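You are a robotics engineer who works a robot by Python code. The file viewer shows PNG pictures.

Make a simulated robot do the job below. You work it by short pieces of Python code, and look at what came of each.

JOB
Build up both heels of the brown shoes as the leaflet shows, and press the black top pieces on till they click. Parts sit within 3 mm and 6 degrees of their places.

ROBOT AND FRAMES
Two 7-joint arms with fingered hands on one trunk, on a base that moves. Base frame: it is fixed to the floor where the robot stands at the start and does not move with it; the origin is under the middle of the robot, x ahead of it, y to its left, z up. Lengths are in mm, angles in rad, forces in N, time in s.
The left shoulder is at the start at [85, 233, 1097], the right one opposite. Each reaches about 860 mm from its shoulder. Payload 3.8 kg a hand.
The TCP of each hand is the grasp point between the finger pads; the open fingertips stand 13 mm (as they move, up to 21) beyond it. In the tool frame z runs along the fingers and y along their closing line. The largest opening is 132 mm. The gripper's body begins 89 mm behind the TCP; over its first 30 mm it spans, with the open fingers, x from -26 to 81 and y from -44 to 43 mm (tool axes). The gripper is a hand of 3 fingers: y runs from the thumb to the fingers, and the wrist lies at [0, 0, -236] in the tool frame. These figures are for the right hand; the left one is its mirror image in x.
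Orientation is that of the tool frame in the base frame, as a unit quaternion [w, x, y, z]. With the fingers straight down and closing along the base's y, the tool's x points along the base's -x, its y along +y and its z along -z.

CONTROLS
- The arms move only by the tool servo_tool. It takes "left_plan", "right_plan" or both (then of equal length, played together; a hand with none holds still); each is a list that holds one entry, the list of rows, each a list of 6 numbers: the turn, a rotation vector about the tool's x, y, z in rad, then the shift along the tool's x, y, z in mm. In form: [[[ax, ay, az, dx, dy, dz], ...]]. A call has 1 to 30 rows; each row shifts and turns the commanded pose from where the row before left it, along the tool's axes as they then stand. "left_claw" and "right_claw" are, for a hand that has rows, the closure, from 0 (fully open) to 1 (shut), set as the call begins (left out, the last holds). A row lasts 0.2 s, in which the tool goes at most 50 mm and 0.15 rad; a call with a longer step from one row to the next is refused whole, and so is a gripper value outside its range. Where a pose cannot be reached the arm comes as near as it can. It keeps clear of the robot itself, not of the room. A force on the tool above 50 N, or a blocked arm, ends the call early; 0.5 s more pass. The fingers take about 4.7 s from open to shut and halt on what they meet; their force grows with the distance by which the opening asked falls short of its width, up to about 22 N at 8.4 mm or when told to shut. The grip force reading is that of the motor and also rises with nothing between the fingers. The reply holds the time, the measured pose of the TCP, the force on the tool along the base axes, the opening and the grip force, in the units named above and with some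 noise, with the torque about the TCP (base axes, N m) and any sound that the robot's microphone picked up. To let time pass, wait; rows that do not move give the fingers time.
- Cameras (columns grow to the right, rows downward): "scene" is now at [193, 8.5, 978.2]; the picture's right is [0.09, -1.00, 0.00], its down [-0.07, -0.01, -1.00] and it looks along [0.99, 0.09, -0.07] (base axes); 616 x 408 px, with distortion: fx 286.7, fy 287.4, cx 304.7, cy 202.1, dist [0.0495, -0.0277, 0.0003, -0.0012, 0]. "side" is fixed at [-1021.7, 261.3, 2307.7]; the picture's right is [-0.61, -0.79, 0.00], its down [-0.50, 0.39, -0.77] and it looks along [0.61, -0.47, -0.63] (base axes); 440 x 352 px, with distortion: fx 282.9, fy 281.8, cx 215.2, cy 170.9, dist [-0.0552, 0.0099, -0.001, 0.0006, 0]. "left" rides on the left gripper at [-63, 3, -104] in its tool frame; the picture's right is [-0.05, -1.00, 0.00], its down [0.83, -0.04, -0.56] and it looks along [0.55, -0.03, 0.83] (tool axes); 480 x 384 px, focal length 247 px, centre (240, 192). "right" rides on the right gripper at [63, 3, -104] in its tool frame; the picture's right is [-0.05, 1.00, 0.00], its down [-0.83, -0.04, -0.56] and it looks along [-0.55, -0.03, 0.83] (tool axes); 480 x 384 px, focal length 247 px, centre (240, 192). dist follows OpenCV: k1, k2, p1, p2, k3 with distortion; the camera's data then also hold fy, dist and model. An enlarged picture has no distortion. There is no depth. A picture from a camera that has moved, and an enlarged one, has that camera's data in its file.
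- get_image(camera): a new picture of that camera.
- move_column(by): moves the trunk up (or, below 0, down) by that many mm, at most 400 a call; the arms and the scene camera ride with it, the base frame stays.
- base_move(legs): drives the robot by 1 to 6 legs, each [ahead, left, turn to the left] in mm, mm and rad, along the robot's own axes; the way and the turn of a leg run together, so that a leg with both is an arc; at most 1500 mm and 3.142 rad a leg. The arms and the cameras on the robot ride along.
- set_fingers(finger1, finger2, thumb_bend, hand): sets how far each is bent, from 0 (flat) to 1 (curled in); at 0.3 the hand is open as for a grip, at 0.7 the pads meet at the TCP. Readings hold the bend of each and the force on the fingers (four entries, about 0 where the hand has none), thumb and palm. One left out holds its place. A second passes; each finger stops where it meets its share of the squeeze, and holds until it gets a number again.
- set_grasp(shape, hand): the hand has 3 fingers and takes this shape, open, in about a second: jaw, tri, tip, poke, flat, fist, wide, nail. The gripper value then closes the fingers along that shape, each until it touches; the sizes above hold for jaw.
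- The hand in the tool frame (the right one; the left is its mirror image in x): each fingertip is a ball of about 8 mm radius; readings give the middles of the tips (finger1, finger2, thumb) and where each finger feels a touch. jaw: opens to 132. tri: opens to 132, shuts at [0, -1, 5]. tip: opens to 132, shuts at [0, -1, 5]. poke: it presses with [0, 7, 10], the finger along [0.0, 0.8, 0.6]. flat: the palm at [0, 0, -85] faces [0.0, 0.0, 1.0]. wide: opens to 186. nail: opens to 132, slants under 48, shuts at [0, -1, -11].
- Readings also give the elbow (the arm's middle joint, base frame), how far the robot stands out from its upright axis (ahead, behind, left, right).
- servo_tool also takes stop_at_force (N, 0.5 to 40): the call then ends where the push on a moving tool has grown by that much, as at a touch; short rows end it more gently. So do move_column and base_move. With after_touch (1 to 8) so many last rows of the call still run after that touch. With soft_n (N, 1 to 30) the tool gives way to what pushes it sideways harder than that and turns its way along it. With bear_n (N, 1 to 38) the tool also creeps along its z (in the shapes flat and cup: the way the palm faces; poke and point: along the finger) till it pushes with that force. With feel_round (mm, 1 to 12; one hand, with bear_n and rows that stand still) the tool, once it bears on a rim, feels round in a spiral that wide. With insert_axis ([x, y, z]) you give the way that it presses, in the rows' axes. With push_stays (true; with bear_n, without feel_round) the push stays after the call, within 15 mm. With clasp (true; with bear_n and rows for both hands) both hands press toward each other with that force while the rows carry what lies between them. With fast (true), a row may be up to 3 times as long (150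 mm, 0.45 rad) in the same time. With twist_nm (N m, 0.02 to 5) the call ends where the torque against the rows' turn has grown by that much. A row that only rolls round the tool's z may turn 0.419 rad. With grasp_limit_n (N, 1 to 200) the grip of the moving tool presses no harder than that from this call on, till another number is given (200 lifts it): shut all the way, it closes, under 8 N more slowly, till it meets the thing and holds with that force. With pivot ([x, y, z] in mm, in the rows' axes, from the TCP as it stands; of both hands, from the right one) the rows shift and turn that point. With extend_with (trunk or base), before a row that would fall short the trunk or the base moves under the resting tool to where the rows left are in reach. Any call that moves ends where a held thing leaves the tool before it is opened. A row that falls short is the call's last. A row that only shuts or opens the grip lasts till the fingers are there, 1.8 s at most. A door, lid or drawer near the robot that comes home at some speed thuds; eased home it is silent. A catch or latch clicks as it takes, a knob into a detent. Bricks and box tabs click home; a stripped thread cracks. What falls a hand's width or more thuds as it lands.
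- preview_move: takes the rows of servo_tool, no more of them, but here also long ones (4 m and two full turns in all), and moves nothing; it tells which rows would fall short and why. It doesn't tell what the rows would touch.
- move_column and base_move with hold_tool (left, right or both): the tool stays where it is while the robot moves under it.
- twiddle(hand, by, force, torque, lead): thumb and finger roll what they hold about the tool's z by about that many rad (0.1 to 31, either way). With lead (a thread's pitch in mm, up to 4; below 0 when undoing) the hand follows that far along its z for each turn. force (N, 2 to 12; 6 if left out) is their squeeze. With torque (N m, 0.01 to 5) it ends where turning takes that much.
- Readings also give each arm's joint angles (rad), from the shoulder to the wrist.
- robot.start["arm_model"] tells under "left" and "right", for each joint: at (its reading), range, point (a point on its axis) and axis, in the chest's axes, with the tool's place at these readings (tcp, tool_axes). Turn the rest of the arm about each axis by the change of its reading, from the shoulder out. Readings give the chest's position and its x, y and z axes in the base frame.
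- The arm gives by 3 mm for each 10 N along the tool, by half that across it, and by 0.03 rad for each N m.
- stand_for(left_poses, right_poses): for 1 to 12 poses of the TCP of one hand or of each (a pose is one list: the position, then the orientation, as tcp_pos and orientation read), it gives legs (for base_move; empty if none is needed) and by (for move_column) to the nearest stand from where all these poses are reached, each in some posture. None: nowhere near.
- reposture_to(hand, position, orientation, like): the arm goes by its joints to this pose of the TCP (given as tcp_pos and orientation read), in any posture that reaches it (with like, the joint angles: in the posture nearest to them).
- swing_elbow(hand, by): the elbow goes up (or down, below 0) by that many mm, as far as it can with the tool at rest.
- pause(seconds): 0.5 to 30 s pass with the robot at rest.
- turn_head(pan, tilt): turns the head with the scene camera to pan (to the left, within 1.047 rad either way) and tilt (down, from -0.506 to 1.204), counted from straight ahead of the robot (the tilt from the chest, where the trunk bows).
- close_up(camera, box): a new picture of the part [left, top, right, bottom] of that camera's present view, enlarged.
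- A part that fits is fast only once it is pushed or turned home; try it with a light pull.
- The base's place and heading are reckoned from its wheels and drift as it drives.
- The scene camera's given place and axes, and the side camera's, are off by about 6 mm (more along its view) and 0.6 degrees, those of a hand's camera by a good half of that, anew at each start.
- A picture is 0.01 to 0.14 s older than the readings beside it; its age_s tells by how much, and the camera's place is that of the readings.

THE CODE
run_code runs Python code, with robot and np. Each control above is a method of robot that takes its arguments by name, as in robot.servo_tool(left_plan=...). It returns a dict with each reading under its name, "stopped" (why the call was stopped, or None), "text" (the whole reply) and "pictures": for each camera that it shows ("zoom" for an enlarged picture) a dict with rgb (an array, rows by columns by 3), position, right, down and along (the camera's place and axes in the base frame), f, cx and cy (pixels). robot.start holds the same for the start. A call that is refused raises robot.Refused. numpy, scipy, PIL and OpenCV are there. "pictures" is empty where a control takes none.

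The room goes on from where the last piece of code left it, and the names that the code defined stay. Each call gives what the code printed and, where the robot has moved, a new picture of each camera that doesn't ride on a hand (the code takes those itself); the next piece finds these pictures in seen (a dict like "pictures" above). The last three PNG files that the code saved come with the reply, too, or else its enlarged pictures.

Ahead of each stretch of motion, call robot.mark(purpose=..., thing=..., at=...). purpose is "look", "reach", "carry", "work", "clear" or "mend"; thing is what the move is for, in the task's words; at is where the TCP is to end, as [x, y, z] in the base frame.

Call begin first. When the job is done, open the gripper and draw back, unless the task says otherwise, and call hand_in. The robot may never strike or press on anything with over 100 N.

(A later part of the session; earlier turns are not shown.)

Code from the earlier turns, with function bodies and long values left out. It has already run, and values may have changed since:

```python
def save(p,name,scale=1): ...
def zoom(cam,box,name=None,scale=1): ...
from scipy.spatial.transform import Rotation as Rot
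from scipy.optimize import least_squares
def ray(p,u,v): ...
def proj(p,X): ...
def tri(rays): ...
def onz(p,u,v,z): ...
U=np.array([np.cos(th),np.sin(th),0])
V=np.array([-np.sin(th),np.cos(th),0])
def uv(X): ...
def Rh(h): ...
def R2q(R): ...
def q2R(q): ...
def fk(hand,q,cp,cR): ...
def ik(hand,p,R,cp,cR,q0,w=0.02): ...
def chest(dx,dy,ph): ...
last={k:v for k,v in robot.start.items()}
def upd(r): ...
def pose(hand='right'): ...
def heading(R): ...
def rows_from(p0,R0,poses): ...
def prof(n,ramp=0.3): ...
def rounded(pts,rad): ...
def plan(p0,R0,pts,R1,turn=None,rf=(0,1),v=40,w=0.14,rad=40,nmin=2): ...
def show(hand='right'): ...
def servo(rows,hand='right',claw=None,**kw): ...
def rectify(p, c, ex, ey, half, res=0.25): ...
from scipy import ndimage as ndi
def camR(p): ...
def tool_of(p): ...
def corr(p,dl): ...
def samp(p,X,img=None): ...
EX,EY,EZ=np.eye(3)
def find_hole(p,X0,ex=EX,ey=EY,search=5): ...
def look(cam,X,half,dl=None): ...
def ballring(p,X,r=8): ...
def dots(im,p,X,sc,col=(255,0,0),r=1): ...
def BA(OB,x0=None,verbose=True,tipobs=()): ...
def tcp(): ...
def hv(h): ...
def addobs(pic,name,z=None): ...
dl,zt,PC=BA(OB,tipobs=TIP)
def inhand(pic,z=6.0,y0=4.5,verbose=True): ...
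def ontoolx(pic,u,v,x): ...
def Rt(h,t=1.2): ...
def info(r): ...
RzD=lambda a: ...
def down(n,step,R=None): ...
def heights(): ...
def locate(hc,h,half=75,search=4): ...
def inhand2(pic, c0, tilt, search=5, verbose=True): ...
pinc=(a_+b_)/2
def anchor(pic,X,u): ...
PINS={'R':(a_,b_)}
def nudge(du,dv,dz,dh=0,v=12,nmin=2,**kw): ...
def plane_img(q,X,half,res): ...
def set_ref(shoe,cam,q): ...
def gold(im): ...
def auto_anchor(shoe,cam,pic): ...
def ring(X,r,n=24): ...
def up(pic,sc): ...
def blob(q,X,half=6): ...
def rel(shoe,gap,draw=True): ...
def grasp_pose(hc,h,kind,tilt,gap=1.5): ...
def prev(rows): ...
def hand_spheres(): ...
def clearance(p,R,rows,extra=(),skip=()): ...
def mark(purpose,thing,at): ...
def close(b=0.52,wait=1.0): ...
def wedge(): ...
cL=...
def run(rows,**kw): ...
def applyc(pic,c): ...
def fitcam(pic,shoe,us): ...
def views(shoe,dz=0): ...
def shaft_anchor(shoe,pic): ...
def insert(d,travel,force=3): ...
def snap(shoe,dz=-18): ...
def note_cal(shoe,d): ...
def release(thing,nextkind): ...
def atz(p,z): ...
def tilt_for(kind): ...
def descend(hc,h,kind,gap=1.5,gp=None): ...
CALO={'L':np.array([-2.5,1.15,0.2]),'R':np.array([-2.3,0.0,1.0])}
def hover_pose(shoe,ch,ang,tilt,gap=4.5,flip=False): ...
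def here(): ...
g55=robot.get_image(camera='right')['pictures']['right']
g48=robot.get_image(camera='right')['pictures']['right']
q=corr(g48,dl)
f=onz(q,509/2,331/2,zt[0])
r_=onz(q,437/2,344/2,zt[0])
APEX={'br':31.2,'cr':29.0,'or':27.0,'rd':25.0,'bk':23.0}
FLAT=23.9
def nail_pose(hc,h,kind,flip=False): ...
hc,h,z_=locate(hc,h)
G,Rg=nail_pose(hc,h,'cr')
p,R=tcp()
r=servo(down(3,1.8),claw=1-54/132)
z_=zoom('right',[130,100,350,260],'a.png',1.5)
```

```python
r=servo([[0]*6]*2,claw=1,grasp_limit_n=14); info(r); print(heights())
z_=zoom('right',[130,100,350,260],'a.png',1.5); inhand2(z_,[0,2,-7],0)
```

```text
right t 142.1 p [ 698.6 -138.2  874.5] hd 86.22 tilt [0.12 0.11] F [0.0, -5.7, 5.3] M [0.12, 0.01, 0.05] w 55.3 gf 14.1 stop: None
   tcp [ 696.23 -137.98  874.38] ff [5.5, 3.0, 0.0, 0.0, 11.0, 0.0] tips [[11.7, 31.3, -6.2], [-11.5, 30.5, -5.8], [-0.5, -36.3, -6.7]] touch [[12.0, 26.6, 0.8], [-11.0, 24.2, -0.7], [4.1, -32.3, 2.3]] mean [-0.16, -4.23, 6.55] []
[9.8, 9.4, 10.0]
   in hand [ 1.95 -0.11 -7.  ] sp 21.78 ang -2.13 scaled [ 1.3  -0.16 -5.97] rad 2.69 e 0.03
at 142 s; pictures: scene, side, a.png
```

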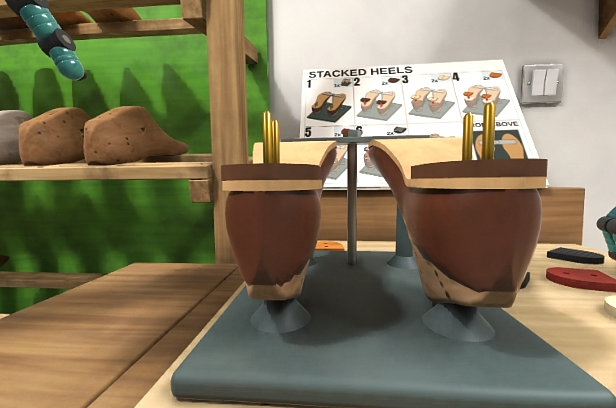

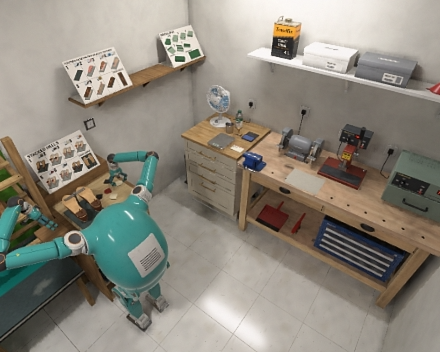

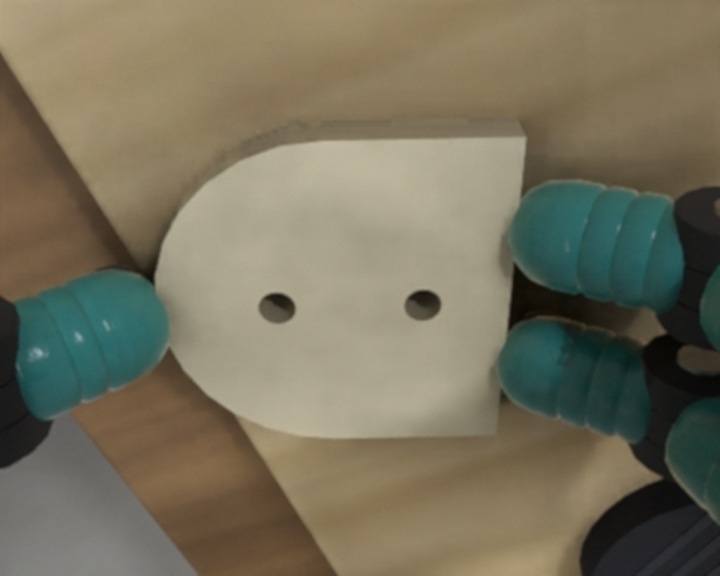

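```python
mark('carry','cream heel piece',cL-[0,0,25])
r=servo(down(5,-2.2)); info(r); wedge(); print(heights())
z_=zoom('right',[130,100,350,260],'a.png',1.5); ch,ang=inhand2(z_,[0,1,-8],0)
```

```text
right t 143.4 p [ 696.9 -135.4  882.9] hd 86.22 tilt [0. 0.] F [-0.3, -0.9, -0.2] M [0.0, -0.02, 0.0] w 54.0 gf 14.2 stop: None
   tcp [ 697.94 -135.33  883.17] ff [5.1, 4.7, 0.0, 0.1, 10.3, 0.0] tips [[12.1, 32.9, -5.9], [-12.0, 32.0, -6.2], [1.1, -31.2, -8.8]] touch [[11.9, 26.8, -4.0], [-10.7, 26.3, -4.7], [0.0, -24.2, -7.6]] mean None []
   line 3.7 wedge thumb 6 fingers 20
[18.2, 18.5, 21.0]
   in hand [ 1.89  2.42 -8.  ] sp 21.76 ang 0.24 scaled [ 1.19  2.4  -6.9 ] rad 2.75 e 0.05
at 143 s; pictures: scene, side, a.png
```

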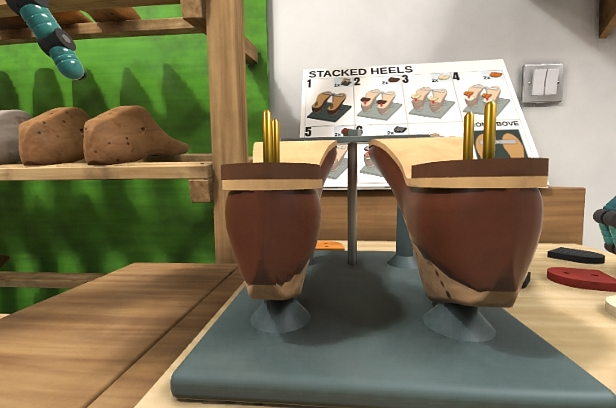

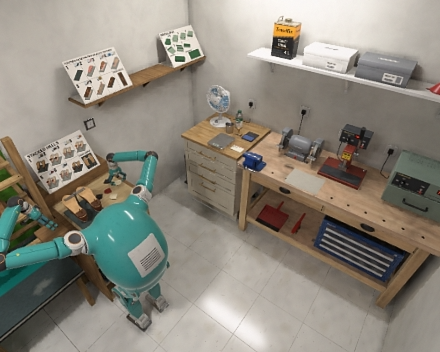

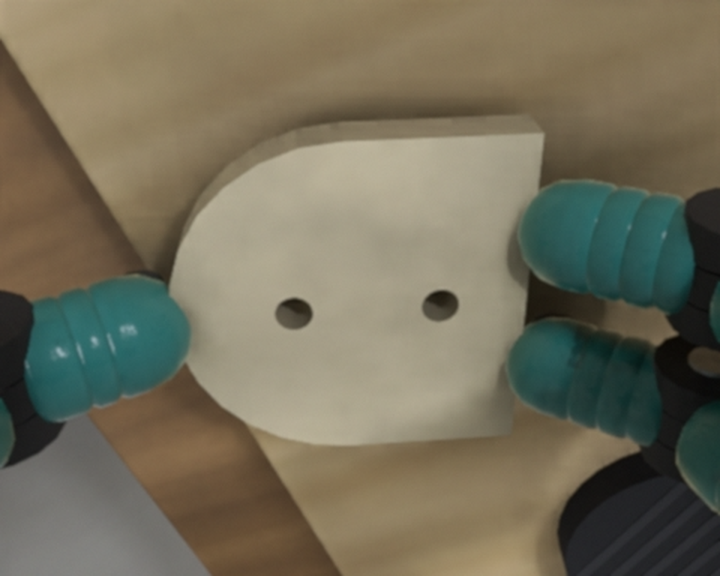

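```python
ch,ang=inhand2(z_,[1,2.4,-7],3.3)
PIECE=[(x,y,-3,7) for x in(-21,0,21) for y in (-20,0,20)]
def hand_spheres():
    S=[]
    for sx in (12,-12): S+=[(sx,35,-6,10),(sx,52,-20,10),(sx,56,-37,10),(sx,61,-53,12),(sx,48,-70,11),(sx,35,-86,13)]
    S+=[(0,-36,-7,11),(0,-54,-18,11),(0,-59,-35,11),(0,-64,-51,13),(0,-49,-68,12),(0,-35,-86,13),(0,16,-112,30),(0,-16,-112,30),(0,0,-150,35),(0,0,-190,35),(0,0,-236,48),(66,3,-110,21),(40,3,-115,12)]
    return np.array(S,float)
T,Rg=hover_pose('L',ch,ang,3.3,gap=5.5)
p,R=here()
rows=plan(p,R,[p-55*U+35*V+[0,0,22],510*U-120*V+[0,0,1050],T+[0,0,28],T],Rg,rf=(0.03,0.88),v=26,w=0.14,rad=40)
pv=prev(rows); cl=clearance(p,R,rows,PIECE); print(len(rows),pv,cl)
assert pv.startswith('every') and all(v[0]>10 for k,v in cl.items() if k[0]!='L')
r=run(rows,grasp_limit_n=10); info(r); wedge()
if r['stopped'] is None:
    z_=zoom('right',[130,100,350,260]); ch,ang=inhand2(z_,ch,3.3)
    d,an=rel('L',5.5); note_cal('L',d)
```

```text
in hand [ 1.26  2.47 -7.  ] sp 21.99 ang -1.83 scaled [ 1.23  2.47 -6.96] rad 2.75 e 0.02
26 every row is in reach
right fingertips at the last pose, as now bent (base frame): [[472.0, 219.0, 1028.0], [478.0, 195.0, 1028.0], [413.0, 189.0, 1027.0]] {'Lheel': (30, 25, (0, -36, -7)), 'Rstack': (23, 18, (0, -36, -7)), 'Lstack': (-4, 25, (-21, -20, -3)), 'Rfore': (29, 14, (12, 35, -6)), 'Lfore': (27, 25, (-12, 52, -20))}
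right t 149.1 p [ 444.6  198.4 1020.7] hd 16.52 tilt [3.32 0.81] F [0.1, 0.2, 0.6] M [0.02, 0.03, 0.03] w 52.2 gf 9.8 stop: None
   tcp [ 444.7   199.83 1021.16] ff [3.7, 2.9, 0.1, 0.0, 6.8, 0.0] tips [[11.9, 31.8, -9.1], [-11.6, 31.3, -6.8], [0.8, -34.4, -7.8]] touch [[12.2, 26.2, -7.8], [-10.9, 25.3, -5.7], [1.3, -26.5, -8.5]] mean None []
   line 1.9 wedge thumb -7 fingers 14
   in hand [ 0.57  1.5  -7.02] sp 22.29 ang -3.03 scaled [ 1.42  1.54 -8.34] rad 2.72 e 0.03
   anchor scene shift 0.05 -0.40 score 0.81 0.97
   shaft shift [0.98 1.12]
   hole rel [-0.85  2.1   5.96] r 2.62 2.75 e 0.12 0.10
   hole rel [-1.02  1.59  6.3 ] r 2.70 2.77 e 0.12 0.10
   REL [-0.94  1.84  6.13] yaw -1.35 pitch 0.88
   reading minus true [-1.26  1.11  1.12]
at 149 s; pictures: scene, side, b.png, c.png
```

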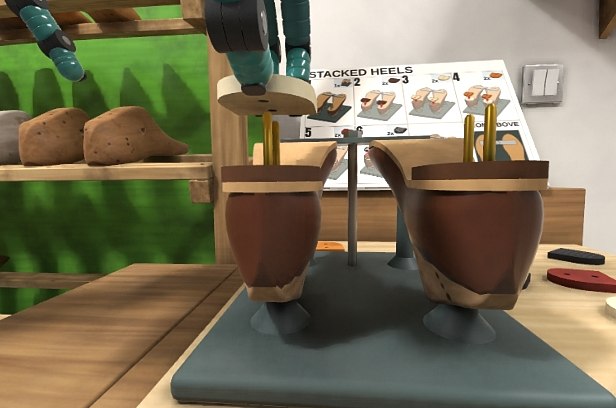

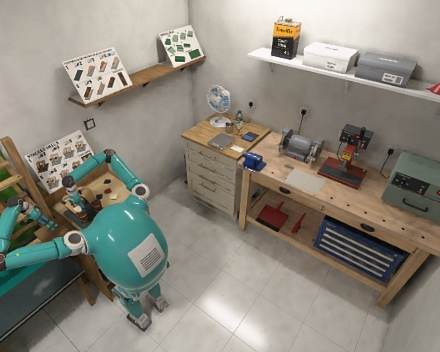

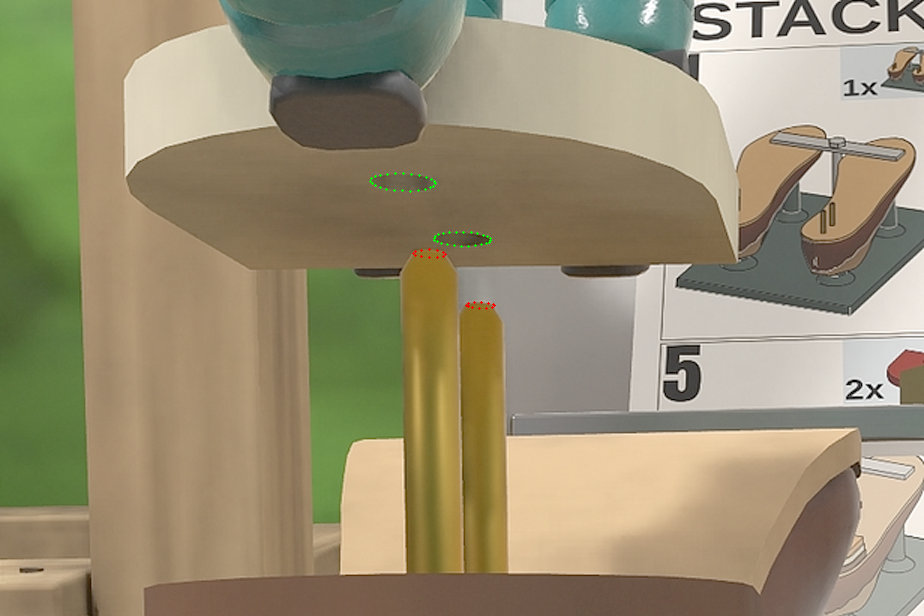

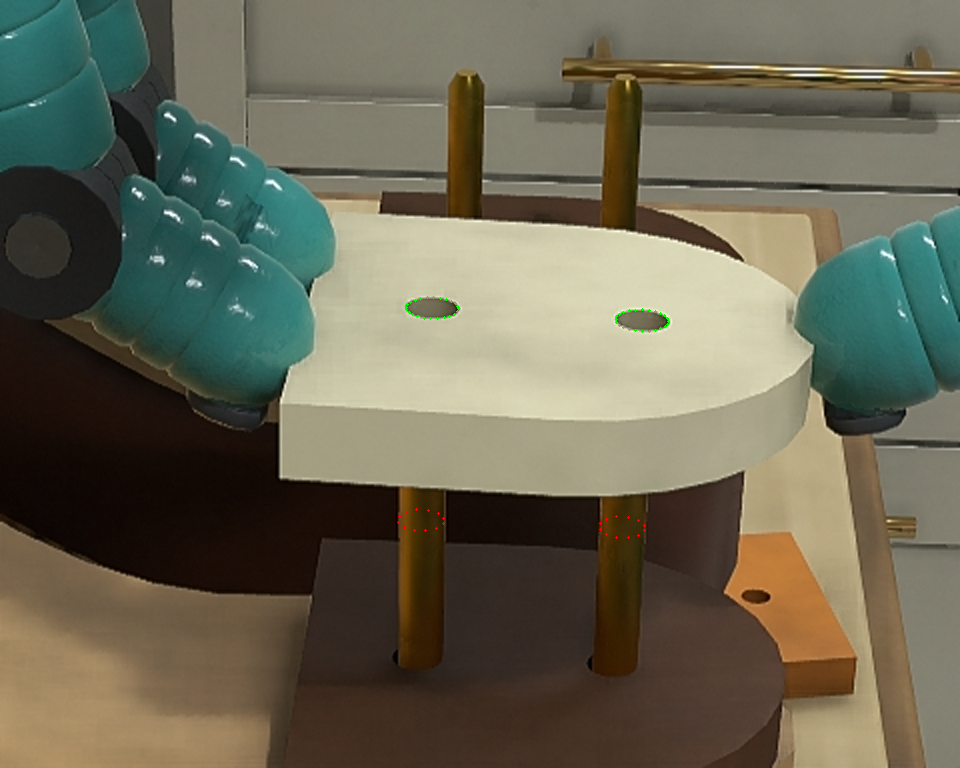

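```python
WID={'br':54.5,'cr':51.3,'or':48.3,'rd':45.3,'bk':42.3}
def edge_z(q,X,half=3):
    zz=np.arange(-half,half,0.04); I=samp(q,X+zz[:,None]*EZ); G=np.linalg.norm(ndi.gaussian_filter1d(I,2,axis=0,order=1,mode='nearest'),axis=1)
    return zz[np.nanargmax(G)] if np.isfinite(G).any() else np.nan
def roll(shoe,d,an,kind):
    ps,pl=views(shoe,d[2]-3); qs=auto_anchor(shoe,'scene',ps); c=sum(PINS[shoe])/2+d[0]*U+d[1]*V+d[2]*EZ
    eu,ev=hv(15.1+an),hv(105.1+an); vs=np.linspace(-WID[kind]/2+1.5,WID[kind]/2-1.5,30)
    zs=np.array([edge_z(qs,c+FLAT*eu+v*ev) for v in vs]); ok=np.isfinite(zs)
    s=least_squares(lambda x:x[0]+x[1]*vs[ok]-zs[ok],[np.nanmedian(zs),0],loss='cauchy',f_scale=0.08)
    print('   roll (left side up) %.2f deg, edge dz %.2f, inliers %d'%(np.degrees(s.x[1]),s.x[0],(abs(s.fun)<0.12).sum())); return np.degrees(s.x[1])
ro=roll('L',d,an,'cr')
def nudge(du,dv,dz,dh=0,droll=0,dpitch=0,v=12,nmin=2,**kw):
    p,R=tcp(); R1=Rot.from_rotvec(np.radians(dh*EZ+droll*U-dpitch*V)).as_matrix()@R; hw=p+R@ch-8*EZ; T=hw+du*U+dv*V+dz*EZ-R1@(ch-8*R.T@EZ)
    return servo(plan(p,R,[T],R1,v=v,nmin=nmin),**kw)
assert abs(ro)<6
r=nudge(-d[0],-d[1],2-d[2],-an*0.8,-ro)
d,an=rel('L',2); ro=roll('L',d,an,'cr')
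if np.hypot(d[0],d[1])<0.9 and abs(an)<2:
    insert(d,29); snap('L')
```

```text
anchor scene shift 0.05 -0.35 score 0.81 0.97
   roll (left side up) 0.94 deg, edge dz 0.44, inliers 15
right t 149.8 p [ 446.9  196.1 1016. ] hd 17.37 tilt [3.44 0.03] F [0.6, -0.5, 0.1] M [-0.01, -0.02, 0.03] w 52.0 gf 9.8 stop: None
   anchor scene shift 0.00 -0.35 score 0.76 0.92
   shaft shift [0.98 1.12]
   hole rel [0.19 0.15 2.4 ] r 2.60 2.86 e 0.25 0.10
   hole rel [0.07 0.07 2.82] r 2.58 2.89 e 0.43 0.09
   REL [0.13 0.11 2.61] yaw -0.19 pitch 1.09
   anchor scene shift 0.00 -0.35 score 0.75 0.92
   roll (left side up) -1.20 deg, edge dz 0.42, inliers 18
right t 153.5 p [446.1 196.6 985.3] hd 17.37 tilt [3.44 0.03] F [-0.4, 0.5, 1.2] M [0.0, 0.02, -0.02] w 51.8 gf 9.9 stop: stopped in row 15 (right hand): the force on the tool changed by as much as was asked; the commanded pose now lies on the row's line, as far along as the tool got
   tcp [445.11 197.28 984.14] ff [4.0, 3.6, 0.0, 0.0, 7.6, 0.1] tips [[11.9, 31.8, -9.1], [-11.6, 31.3, -6.8], [-0.4, -34.6, -9.5]] touch [[12.1, 26.5, -7.0], [-10.8, 25.4, -6.5], [0.6, -27.0, -8.5]] mean None ["stopped in row 15 (right hand): the force on the tool changed by as much as was asked; the commanded pose now lies on the row's line, as far along as the tool got"]
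   moved [ -1.05   0.73 -32.52] of 31.60760263771448
at 154 s; pictures: scene, side, b.png, c.png
```

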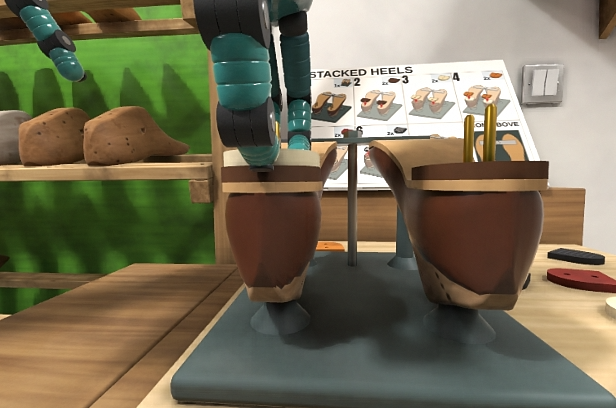

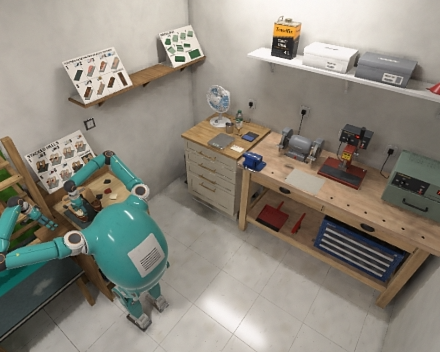

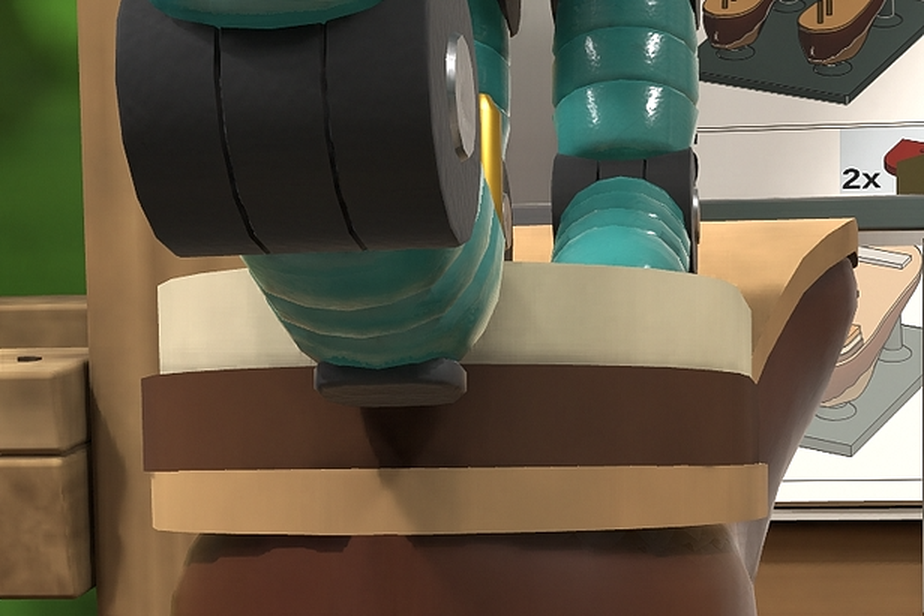

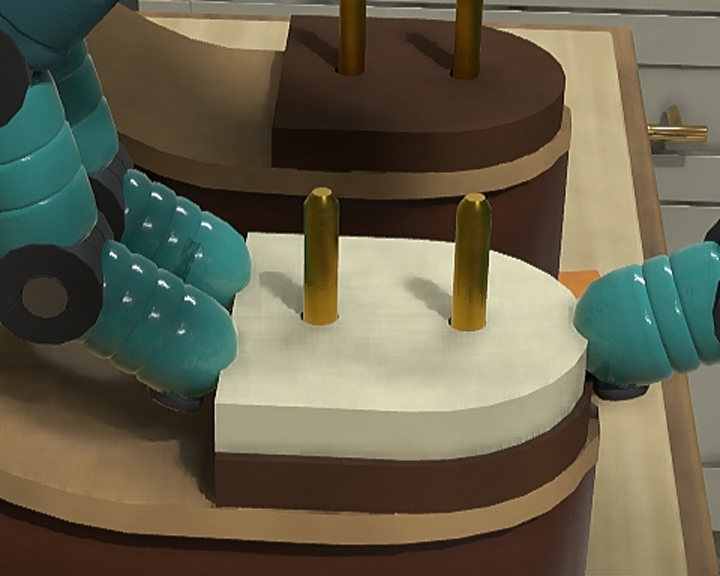

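```python
def release(thing,w):
    p,R=tcp(); mark('clear',thing,[p[0],p[1],p[2]+18])
    r=servo(down(1,-0.5)+down(1,-2.5)+down(1,-6)+down(1,-9),claw=1-w/132); info(r)
def nail_pose(hc,h,kind,flip=False):
    ap=APEX[kind]-(2.2 if flip else 0); c=hc+(FLAT-ap)/2*hv(h); hh=h+(180 if flip else 0); c=c+0.3*hv(hh); c[2]=875; return c,Rh(hh)
def check(rows,extra=(),near='',lim=10):
    p,R=here(); pv=prev(rows); cl=clearance(p,R,rows,extra); print(len(rows),pv,cl)
    assert pv.startswith('every') and len(rows)<=30 and all(v[0]>lim for k,v in cl.items() if k not in [n+s for n in near for s in('heel','stack')])
release('cream heel piece',58)
x,y,h=PC['cr1']; hc=np.array([x+0.5,y,zt[0]]); G,Rg=nail_pose(hc,h,'cr',True)
p,R=here()
rows=plan(p,R,[atz(p,1045),490*U-120*V+[0,0,1045],G+[0,0,80],G+[0,0,20]],Rg,rf=(0.1,0.95),v=45,w=0.147,rad=30)
check(rows,near='L')
mark('reach','cream heel piece',G)
r=servo(rows,claw=1-55/132); info(r); print(heights())
hc,h,z_=locate(hc,h,half=110,search=7); save(z_,'a.png',1.5); snap('L')
```

```text
right t 155.4 p [ 444.8  195.7 1002.7] hd 17.37 tilt [3.44 0.03] F [0.5, -0.1, 0.3] M [0.02, -0.01, -0.01] w 57.9 gf 0.0 stop: None
   tcp [ 445.91  196.74 1002.43] ff [0.0, 0.1, 0.0, 0.0, 0.1, 0.0] tips [[12.2, 36.5, -4.1], [-11.6, 37.4, -3.9], [0.3, -38.2, -4.8]] touch None mean None []
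13 every row is in reach
right fingertips at the last pose, as now bent (base frame): [[594.0, -9.0, 899.0], [614.0, -23.0, 899.0], [559.0, -76.0, 900.0]] {'Lheel': (17, 0, (0, -36, -7)), 'Rstack': (20, 4, (0, -36, -7)), 'Lstack': (-3, 0, (12, 35, -6)), 'Rfore': (28, 7, (12, 52, -20)), 'Lfore': (19, 0, (-12, 52, -20))}
right t 158.4 p [581.2 -44.9 895.4] hd 52.91 tilt [-0.04 -0.47] F [-0.5, -0.7, -0.4] M [0.02, 0.01, -0.02] w 54.8 gf 0.1 stop: None
   tcp [582.78 -44.54 895.45] ff [0.0, 0.0, 0.0, 0.0, 0.1, 0.0] tips [[11.9, 35.0, -6.3], [-12.5, 36.6, -5.5], [0.5, -37.3, -6.5]] touch None mean None []
[30.6, 29.8, 31.3]
   piece [579.83 -46.87 881.41] sp 21.95 hd -127.14 r 2.69 2.69 e 0.03 0.03
at 158 s; pictures: scene, side, a.png, b.png, c.png
```

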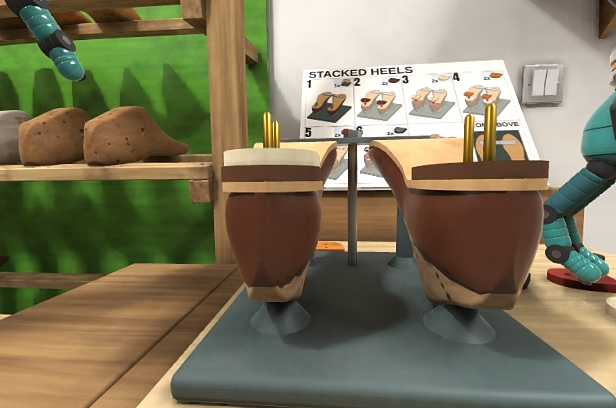

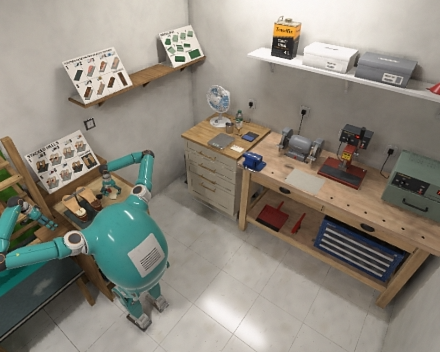

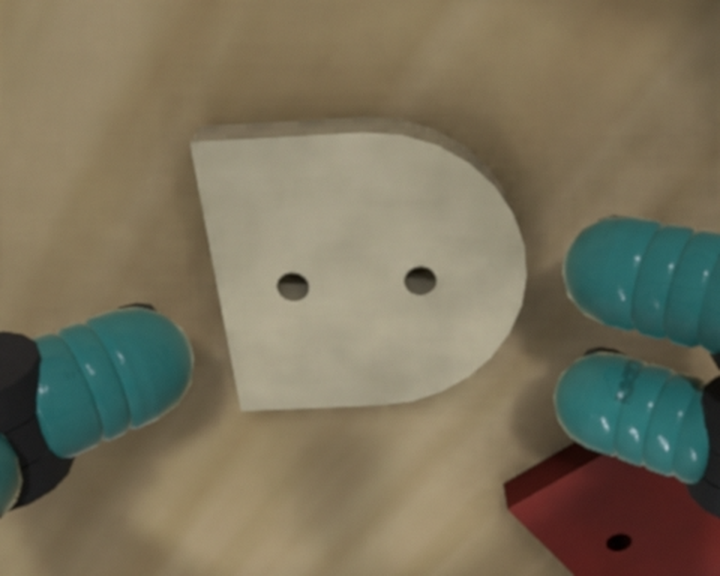

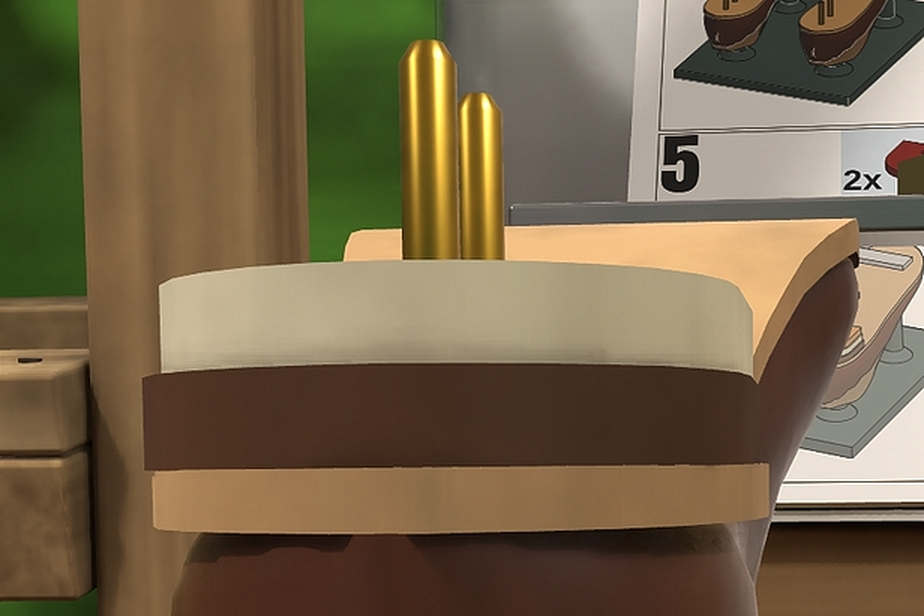

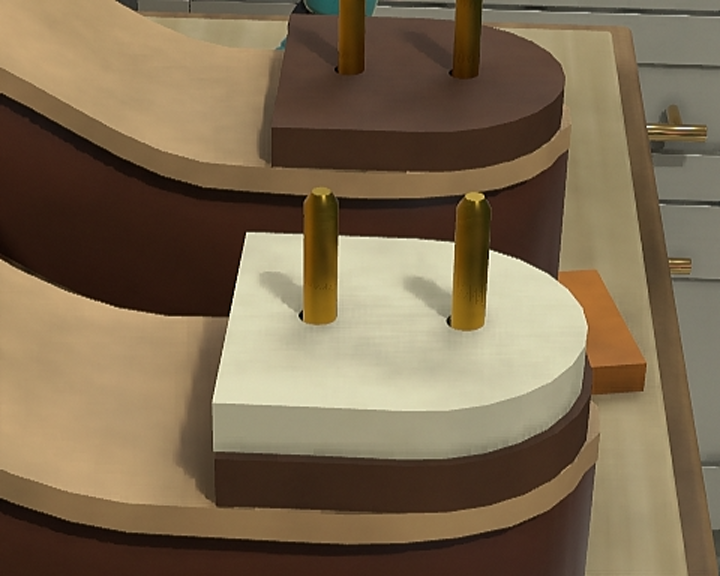

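```python
def ndesc(G,Rg,pre=1.2):
    p,R=tcp()
    rows=plan(p,R,[G+[0,0,12],G+[0,0,5]],Rg,v=4.5,rad=4)+down(8,1.2,Rg)+down(1,pre,Rg)
    r=servo(rows,stop_at_force=2,after_touch=1); info(r); print('   heights',heights())
    return zoom('right',[130,100,350,260],'b.png',1.5)
def nclose(limit=11):
    r=servo([[0]*6]*2,claw=1,grasp_limit_n=limit); info(r); print('   heights',heights())
    return zoom('right',[130,100,350,260],'c.png',1.5)
def nlift():
    r=servo(down(5,-2.2)); info(r); wd=wedge(); print('   heights',heights())
    return zoom('right',[130,100,350,260],'a.png',1.5),wd
G,Rg=nail_pose(hc,h,'cr',True)
z_=ndesc(G,Rg); c_,a_=inhand2(z_,[0,-2,-5],0)
assert max(heights())<12.8 and abs(c_[0])<2.5
z_=nclose()
mark('carry','cream heel piece',pinc-[0,0,29])
z_,wd=nlift(); ch,ang=inhand2(z_,[0,-2,-8],wd[0])
```

```text
right t 161.4 p [580.5 -47.6 875.8] hd 52.91 tilt [0.18 0.18] F [-0.5, 0.3, 2.4] M [-0.08, 0.06, 0.02] w 54.8 gf 0.1 stop: None
   tcp [580.68 -47.15 875.34] ff [0.1, 0.0, 0.0, 0.2, 2.5, 0.0] tips [[11.9, 35.0, -6.3], [-12.5, 36.6, -5.5], [0.5, -37.3, -6.5]] touch [None, None, [0.0, -34.0, 3.2]] mean None ['a touch in row 11; it went on from row 14']
   heights [10.9, 10.2, 10.7]
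   in hand [-0.16 -1.23 -5.  ] sp 22.07 ang 0.06 scaled [ 0.04 -1.22 -5.33] rad 2.73 e 0.03
right t 162.8 p [580.5 -47.7 875.3] hd 52.91 tilt [0.18 0.18] F [-1.0, 0.5, 0.1] M [-0.01, 0.0, 0.03] w 45.9 gf 6.9 stop: None
   tcp [580.67 -47.16 874.92] ff [2.5, 2.3, 0.1, 0.1, 5.7, 0.0] tips [[11.4, 29.2, -11.3], [-12.3, 28.6, -11.1], [-0.1, -32.8, -12.2]] touch [[7.4, 24.9, -2.8], [-7.6, 24.4, -3.5], [0.5, -26.8, -4.6]] mean [-0.12, -0.09, 1.42] []
   heights [15.5, 15.3, 16.1]
right t 164.3 p [579.5 -46.3 885.2] hd 52.91 tilt [0.18 0.18] F [0.3, -0.2, -0.1] M [0.01, -0.01, -0.01] w 45.3 gf 10.6 stop: None
   tcp [580.63 -45.64 885.76] ff [4.5, 4.7, 0.0, 0.1, 9.2, 0.1] tips [[11.4, 29.2, -11.3], [-12.5, 29.1, -9.6], [-0.1, -32.8, -12.2]] touch [[6.4, 24.9, -2.8], [-7.3, 24.9, -3.2], [-0.2, -26.8, -2.7]] mean None []
   line -0.3 wedge thumb 58 fingers 60
   heights [26.4, 24.7, 26.8]
   in hand [ 1.59 -3.27 -7.99] sp 21.54 ang -0.02 scaled [ 0.21 -3.44 -5.83] rad 2.67 e 0.03
at 164 s; pictures: scene, side, b.png, c.png, a.png
```

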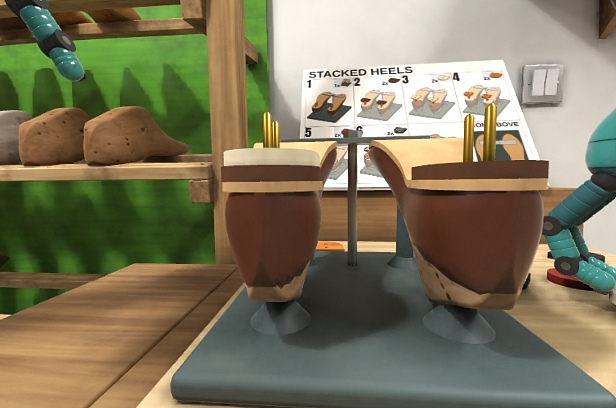

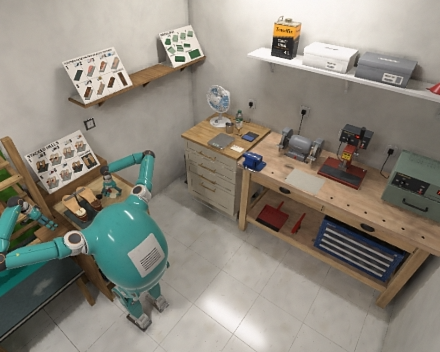

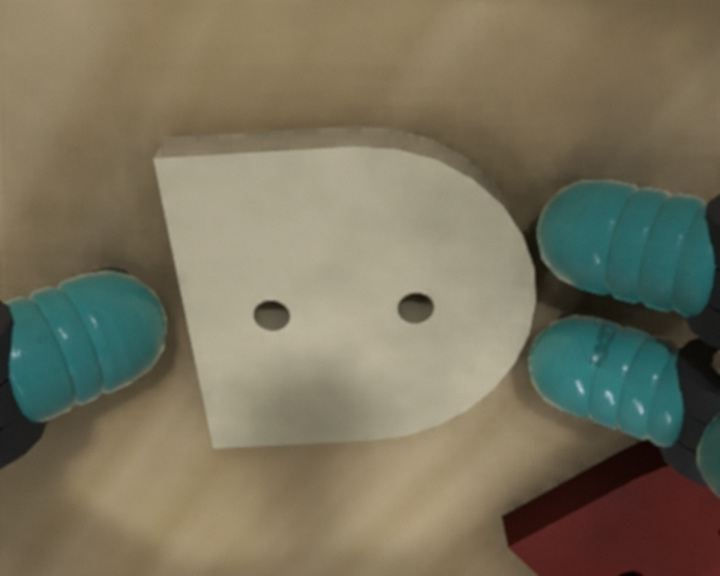

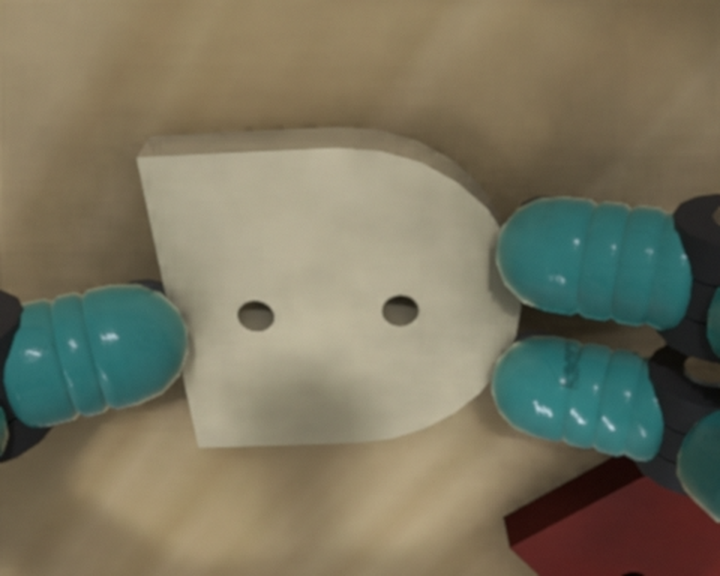

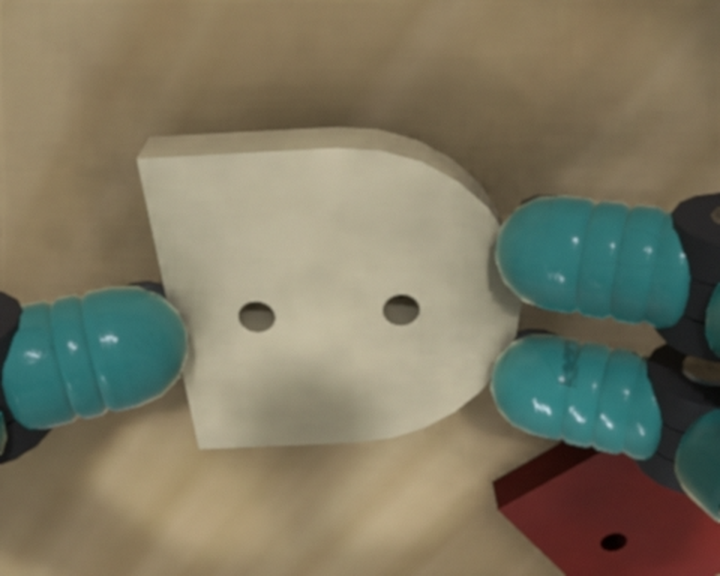

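```python
zoom('scene',[514,250,616,318],'b.png',1.5)
z2=zoom('right',[155,155,235,219],'a.png',1.5)
```

```text
at 164 s; pictures: b.png, a.png
```

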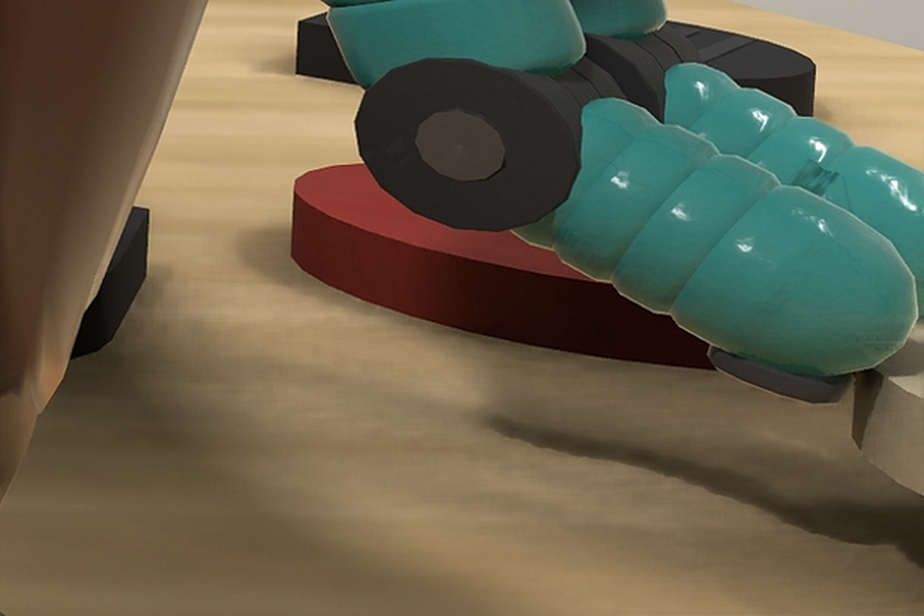

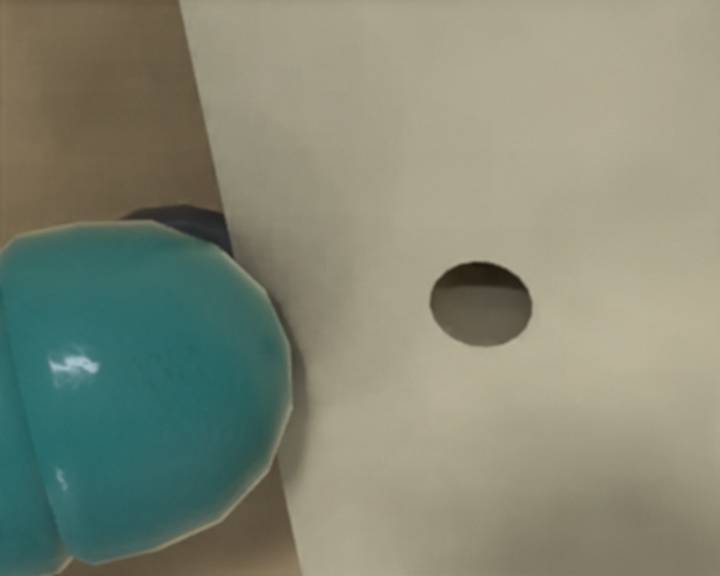

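```python
ch,ang=inhand2(z_,[0.2,-3.4,-5.8],0)
CALO['L']=np.array([-1.8,1.1,0.6]); CALO['R']=np.array([-1.0,0.5,0.8])
T,Rg=hover_pose('R',ch,ang,0,gap=6,flip=True)
p,R=here()
rows=plan(p,R,[p-40*U+15*V+[0,0,25],490*U-150*V+[0,0,1048],T+[0,0,26],T],Rg,rf=(0.0,0.88),v=24,w=0.14,rad=35)
check(rows,PIECE,near='R')
r=run(rows); info(r); wedge(); print(last['right_joint angles'])
if r['stopped'] is None:
    z_=zoom('right',[130,100,350,260]); ch,ang=inhand2(z_,ch,0)
    d,an=rel('R',6); note_cal('R',d); ro=roll('R',d,an,'cr')
```

```text
in hand [ 0.19 -3.43 -5.8 ] sp 22.00 ang -0.21 scaled [ 0.2  -3.43 -5.81] rad 2.73 e 0.03
27 every row is in reach
right fingertips at the last pose, as now bent (base frame): [[449.0, 71.0, 1034.0], [443.0, 95.0, 1033.0], [506.0, 99.0, 1035.0]] {'Rheel': (32, 8, (12, 61, -53)), 'Rstack': (-1, 26, (-21, -20, -3)), 'Rfore': (22, 26, (0, -54, -18))}
right t 169.9 p [ 474.5   89.8 1023.3] hd -164.89 tilt [-0.16 -0.02] F [0.2, -0.2, -0.2] M [0.01, -0.02, 0.0] w 45.3 gf 10.6 stop: None
   tcp [ 475.21   91.62 1024.25] ff [4.5, 4.8, 0.0, 0.1, 9.1, 0.0] tips [[11.4, 29.2, -11.3], [-12.5, 29.1, -9.6], [-0.1, -32.8, -12.2]] touch [[7.2, 24.9, -3.7], [-6.8, 24.6, -2.9], [1.0, -26.2, -2.6]] mean None []
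   line -0.8 wedge thumb 56 fingers 58
[2.183, 0.984, -1.072, 2.089, 2.011, -1.74, -1.463]
   in hand [ 0.21 -3.43 -5.81] sp 22.01 ang -0.20 scaled [ 0.26 -3.43 -5.88] rad 2.71 e 0.02
   anchor scene shift -0.05 -0.05 score 0.90 0.99
   shaft shift [0.28 0.18]
   hole rel [1.65 2.3  6.98] r 2.71 2.86 e 0.10 0.14
   hole rel [1.7  2.09 7.03] r 2.71 2.80 e 0.07 0.12
   REL [1.67 2.19 7.  ] yaw -0.54 pitch 0.12
   reading minus true [-1.43 -2.17  0.56]
   anchor scene shift -0.05 0.00 score 0.90 0.99
   roll (left side up) -0.58 deg, edge dz 0.06, inliers 23
at 170 s; pictures: scene, side, b.png, c.png
```

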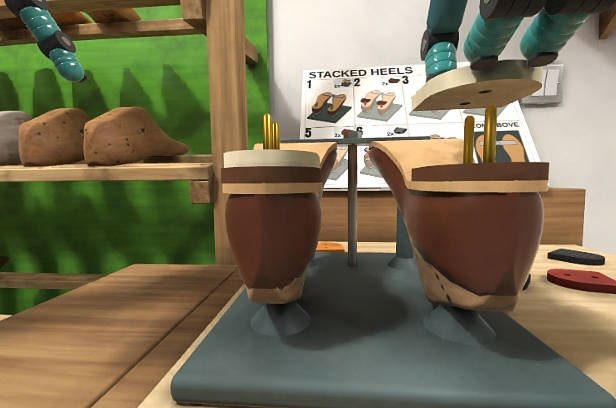

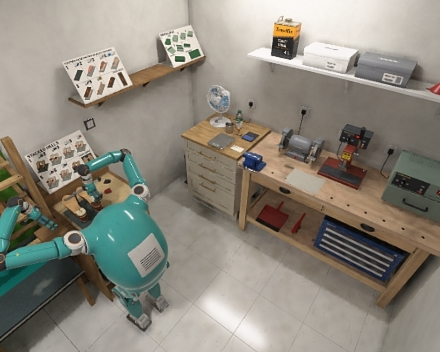

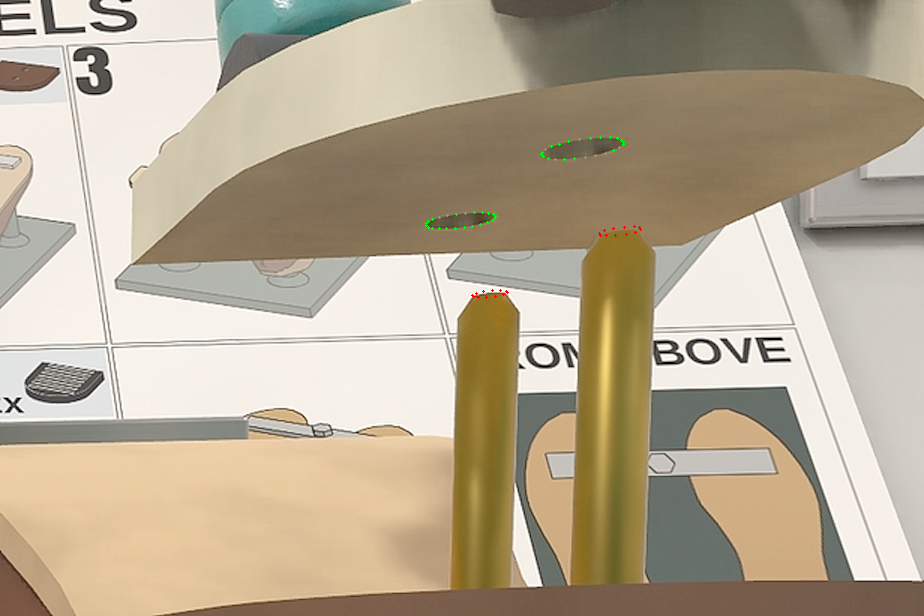

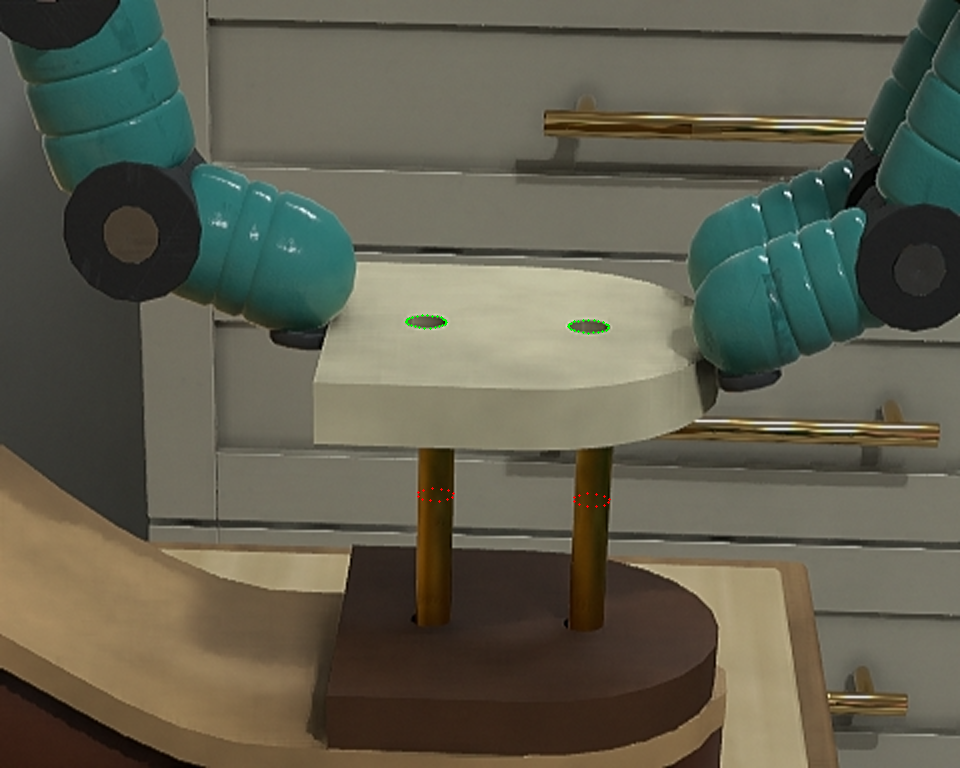

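```python
r=nudge(-d[0],-d[1],2-d[2],-an*0.8)
d,an=rel('R',2)
if np.hypot(d[0],d[1])<0.9 and abs(an)<2:
    insert(d,29); snap('R')
```

```text
right t 170.6 p [ 473.7   87.5 1017.7] hd -164.47 tilt [-0.25  0.05] F [0.1, -0.3, 0.0] M [0.03, 0.01, -0.01] w 45.3 gf 11.2 stop: None
   anchor scene shift -0.10 -0.05 score 0.92 0.92
   shaft shift [0.23 0.12]
   hole rel [-0.28  0.3   1.69] r 2.76 2.85 e 0.07 0.13
   hole rel [-0.24  0.25  1.74] r 2.74 2.78 e 0.18 0.11
   REL [-0.26  0.27  1.72] yaw -0.14 pitch 0.13
right t 174.3 p [473.4  87.2 987.4] hd -164.47 tilt [-0.25  0.05] F [0.2, 0.8, 1.1] M [0.01, 0.01, -0.01] w 45.3 gf 10.8 stop: stopped in row 15 (right hand): the force on the tool changed by as much as was asked; the commanded pose now lies on the row's line, as far along as the tool got
   tcp [474.08  88.9  988.07] ff [4.9, 4.9, 0.1, 0.0, 10.0, 0.1] tips [[11.4, 29.2, -11.3], [-12.5, 29.1, -9.6], [-0.1, -32.8, -12.2]] touch [[7.3, 25.3, -2.9], [-6.7, 25.6, -2.6], [0.2, -27.1, -4.2]] mean None ["stopped in row 15 (right hand): the force on the tool changed by as much as was asked; the commanded pose now lies on the row's line, as far along as the tool got"]
   moved [  0.81   1.21 -29.5 ] of 30.717897979911186
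at 174 s; pictures: scene, side, b.png, c.png
```

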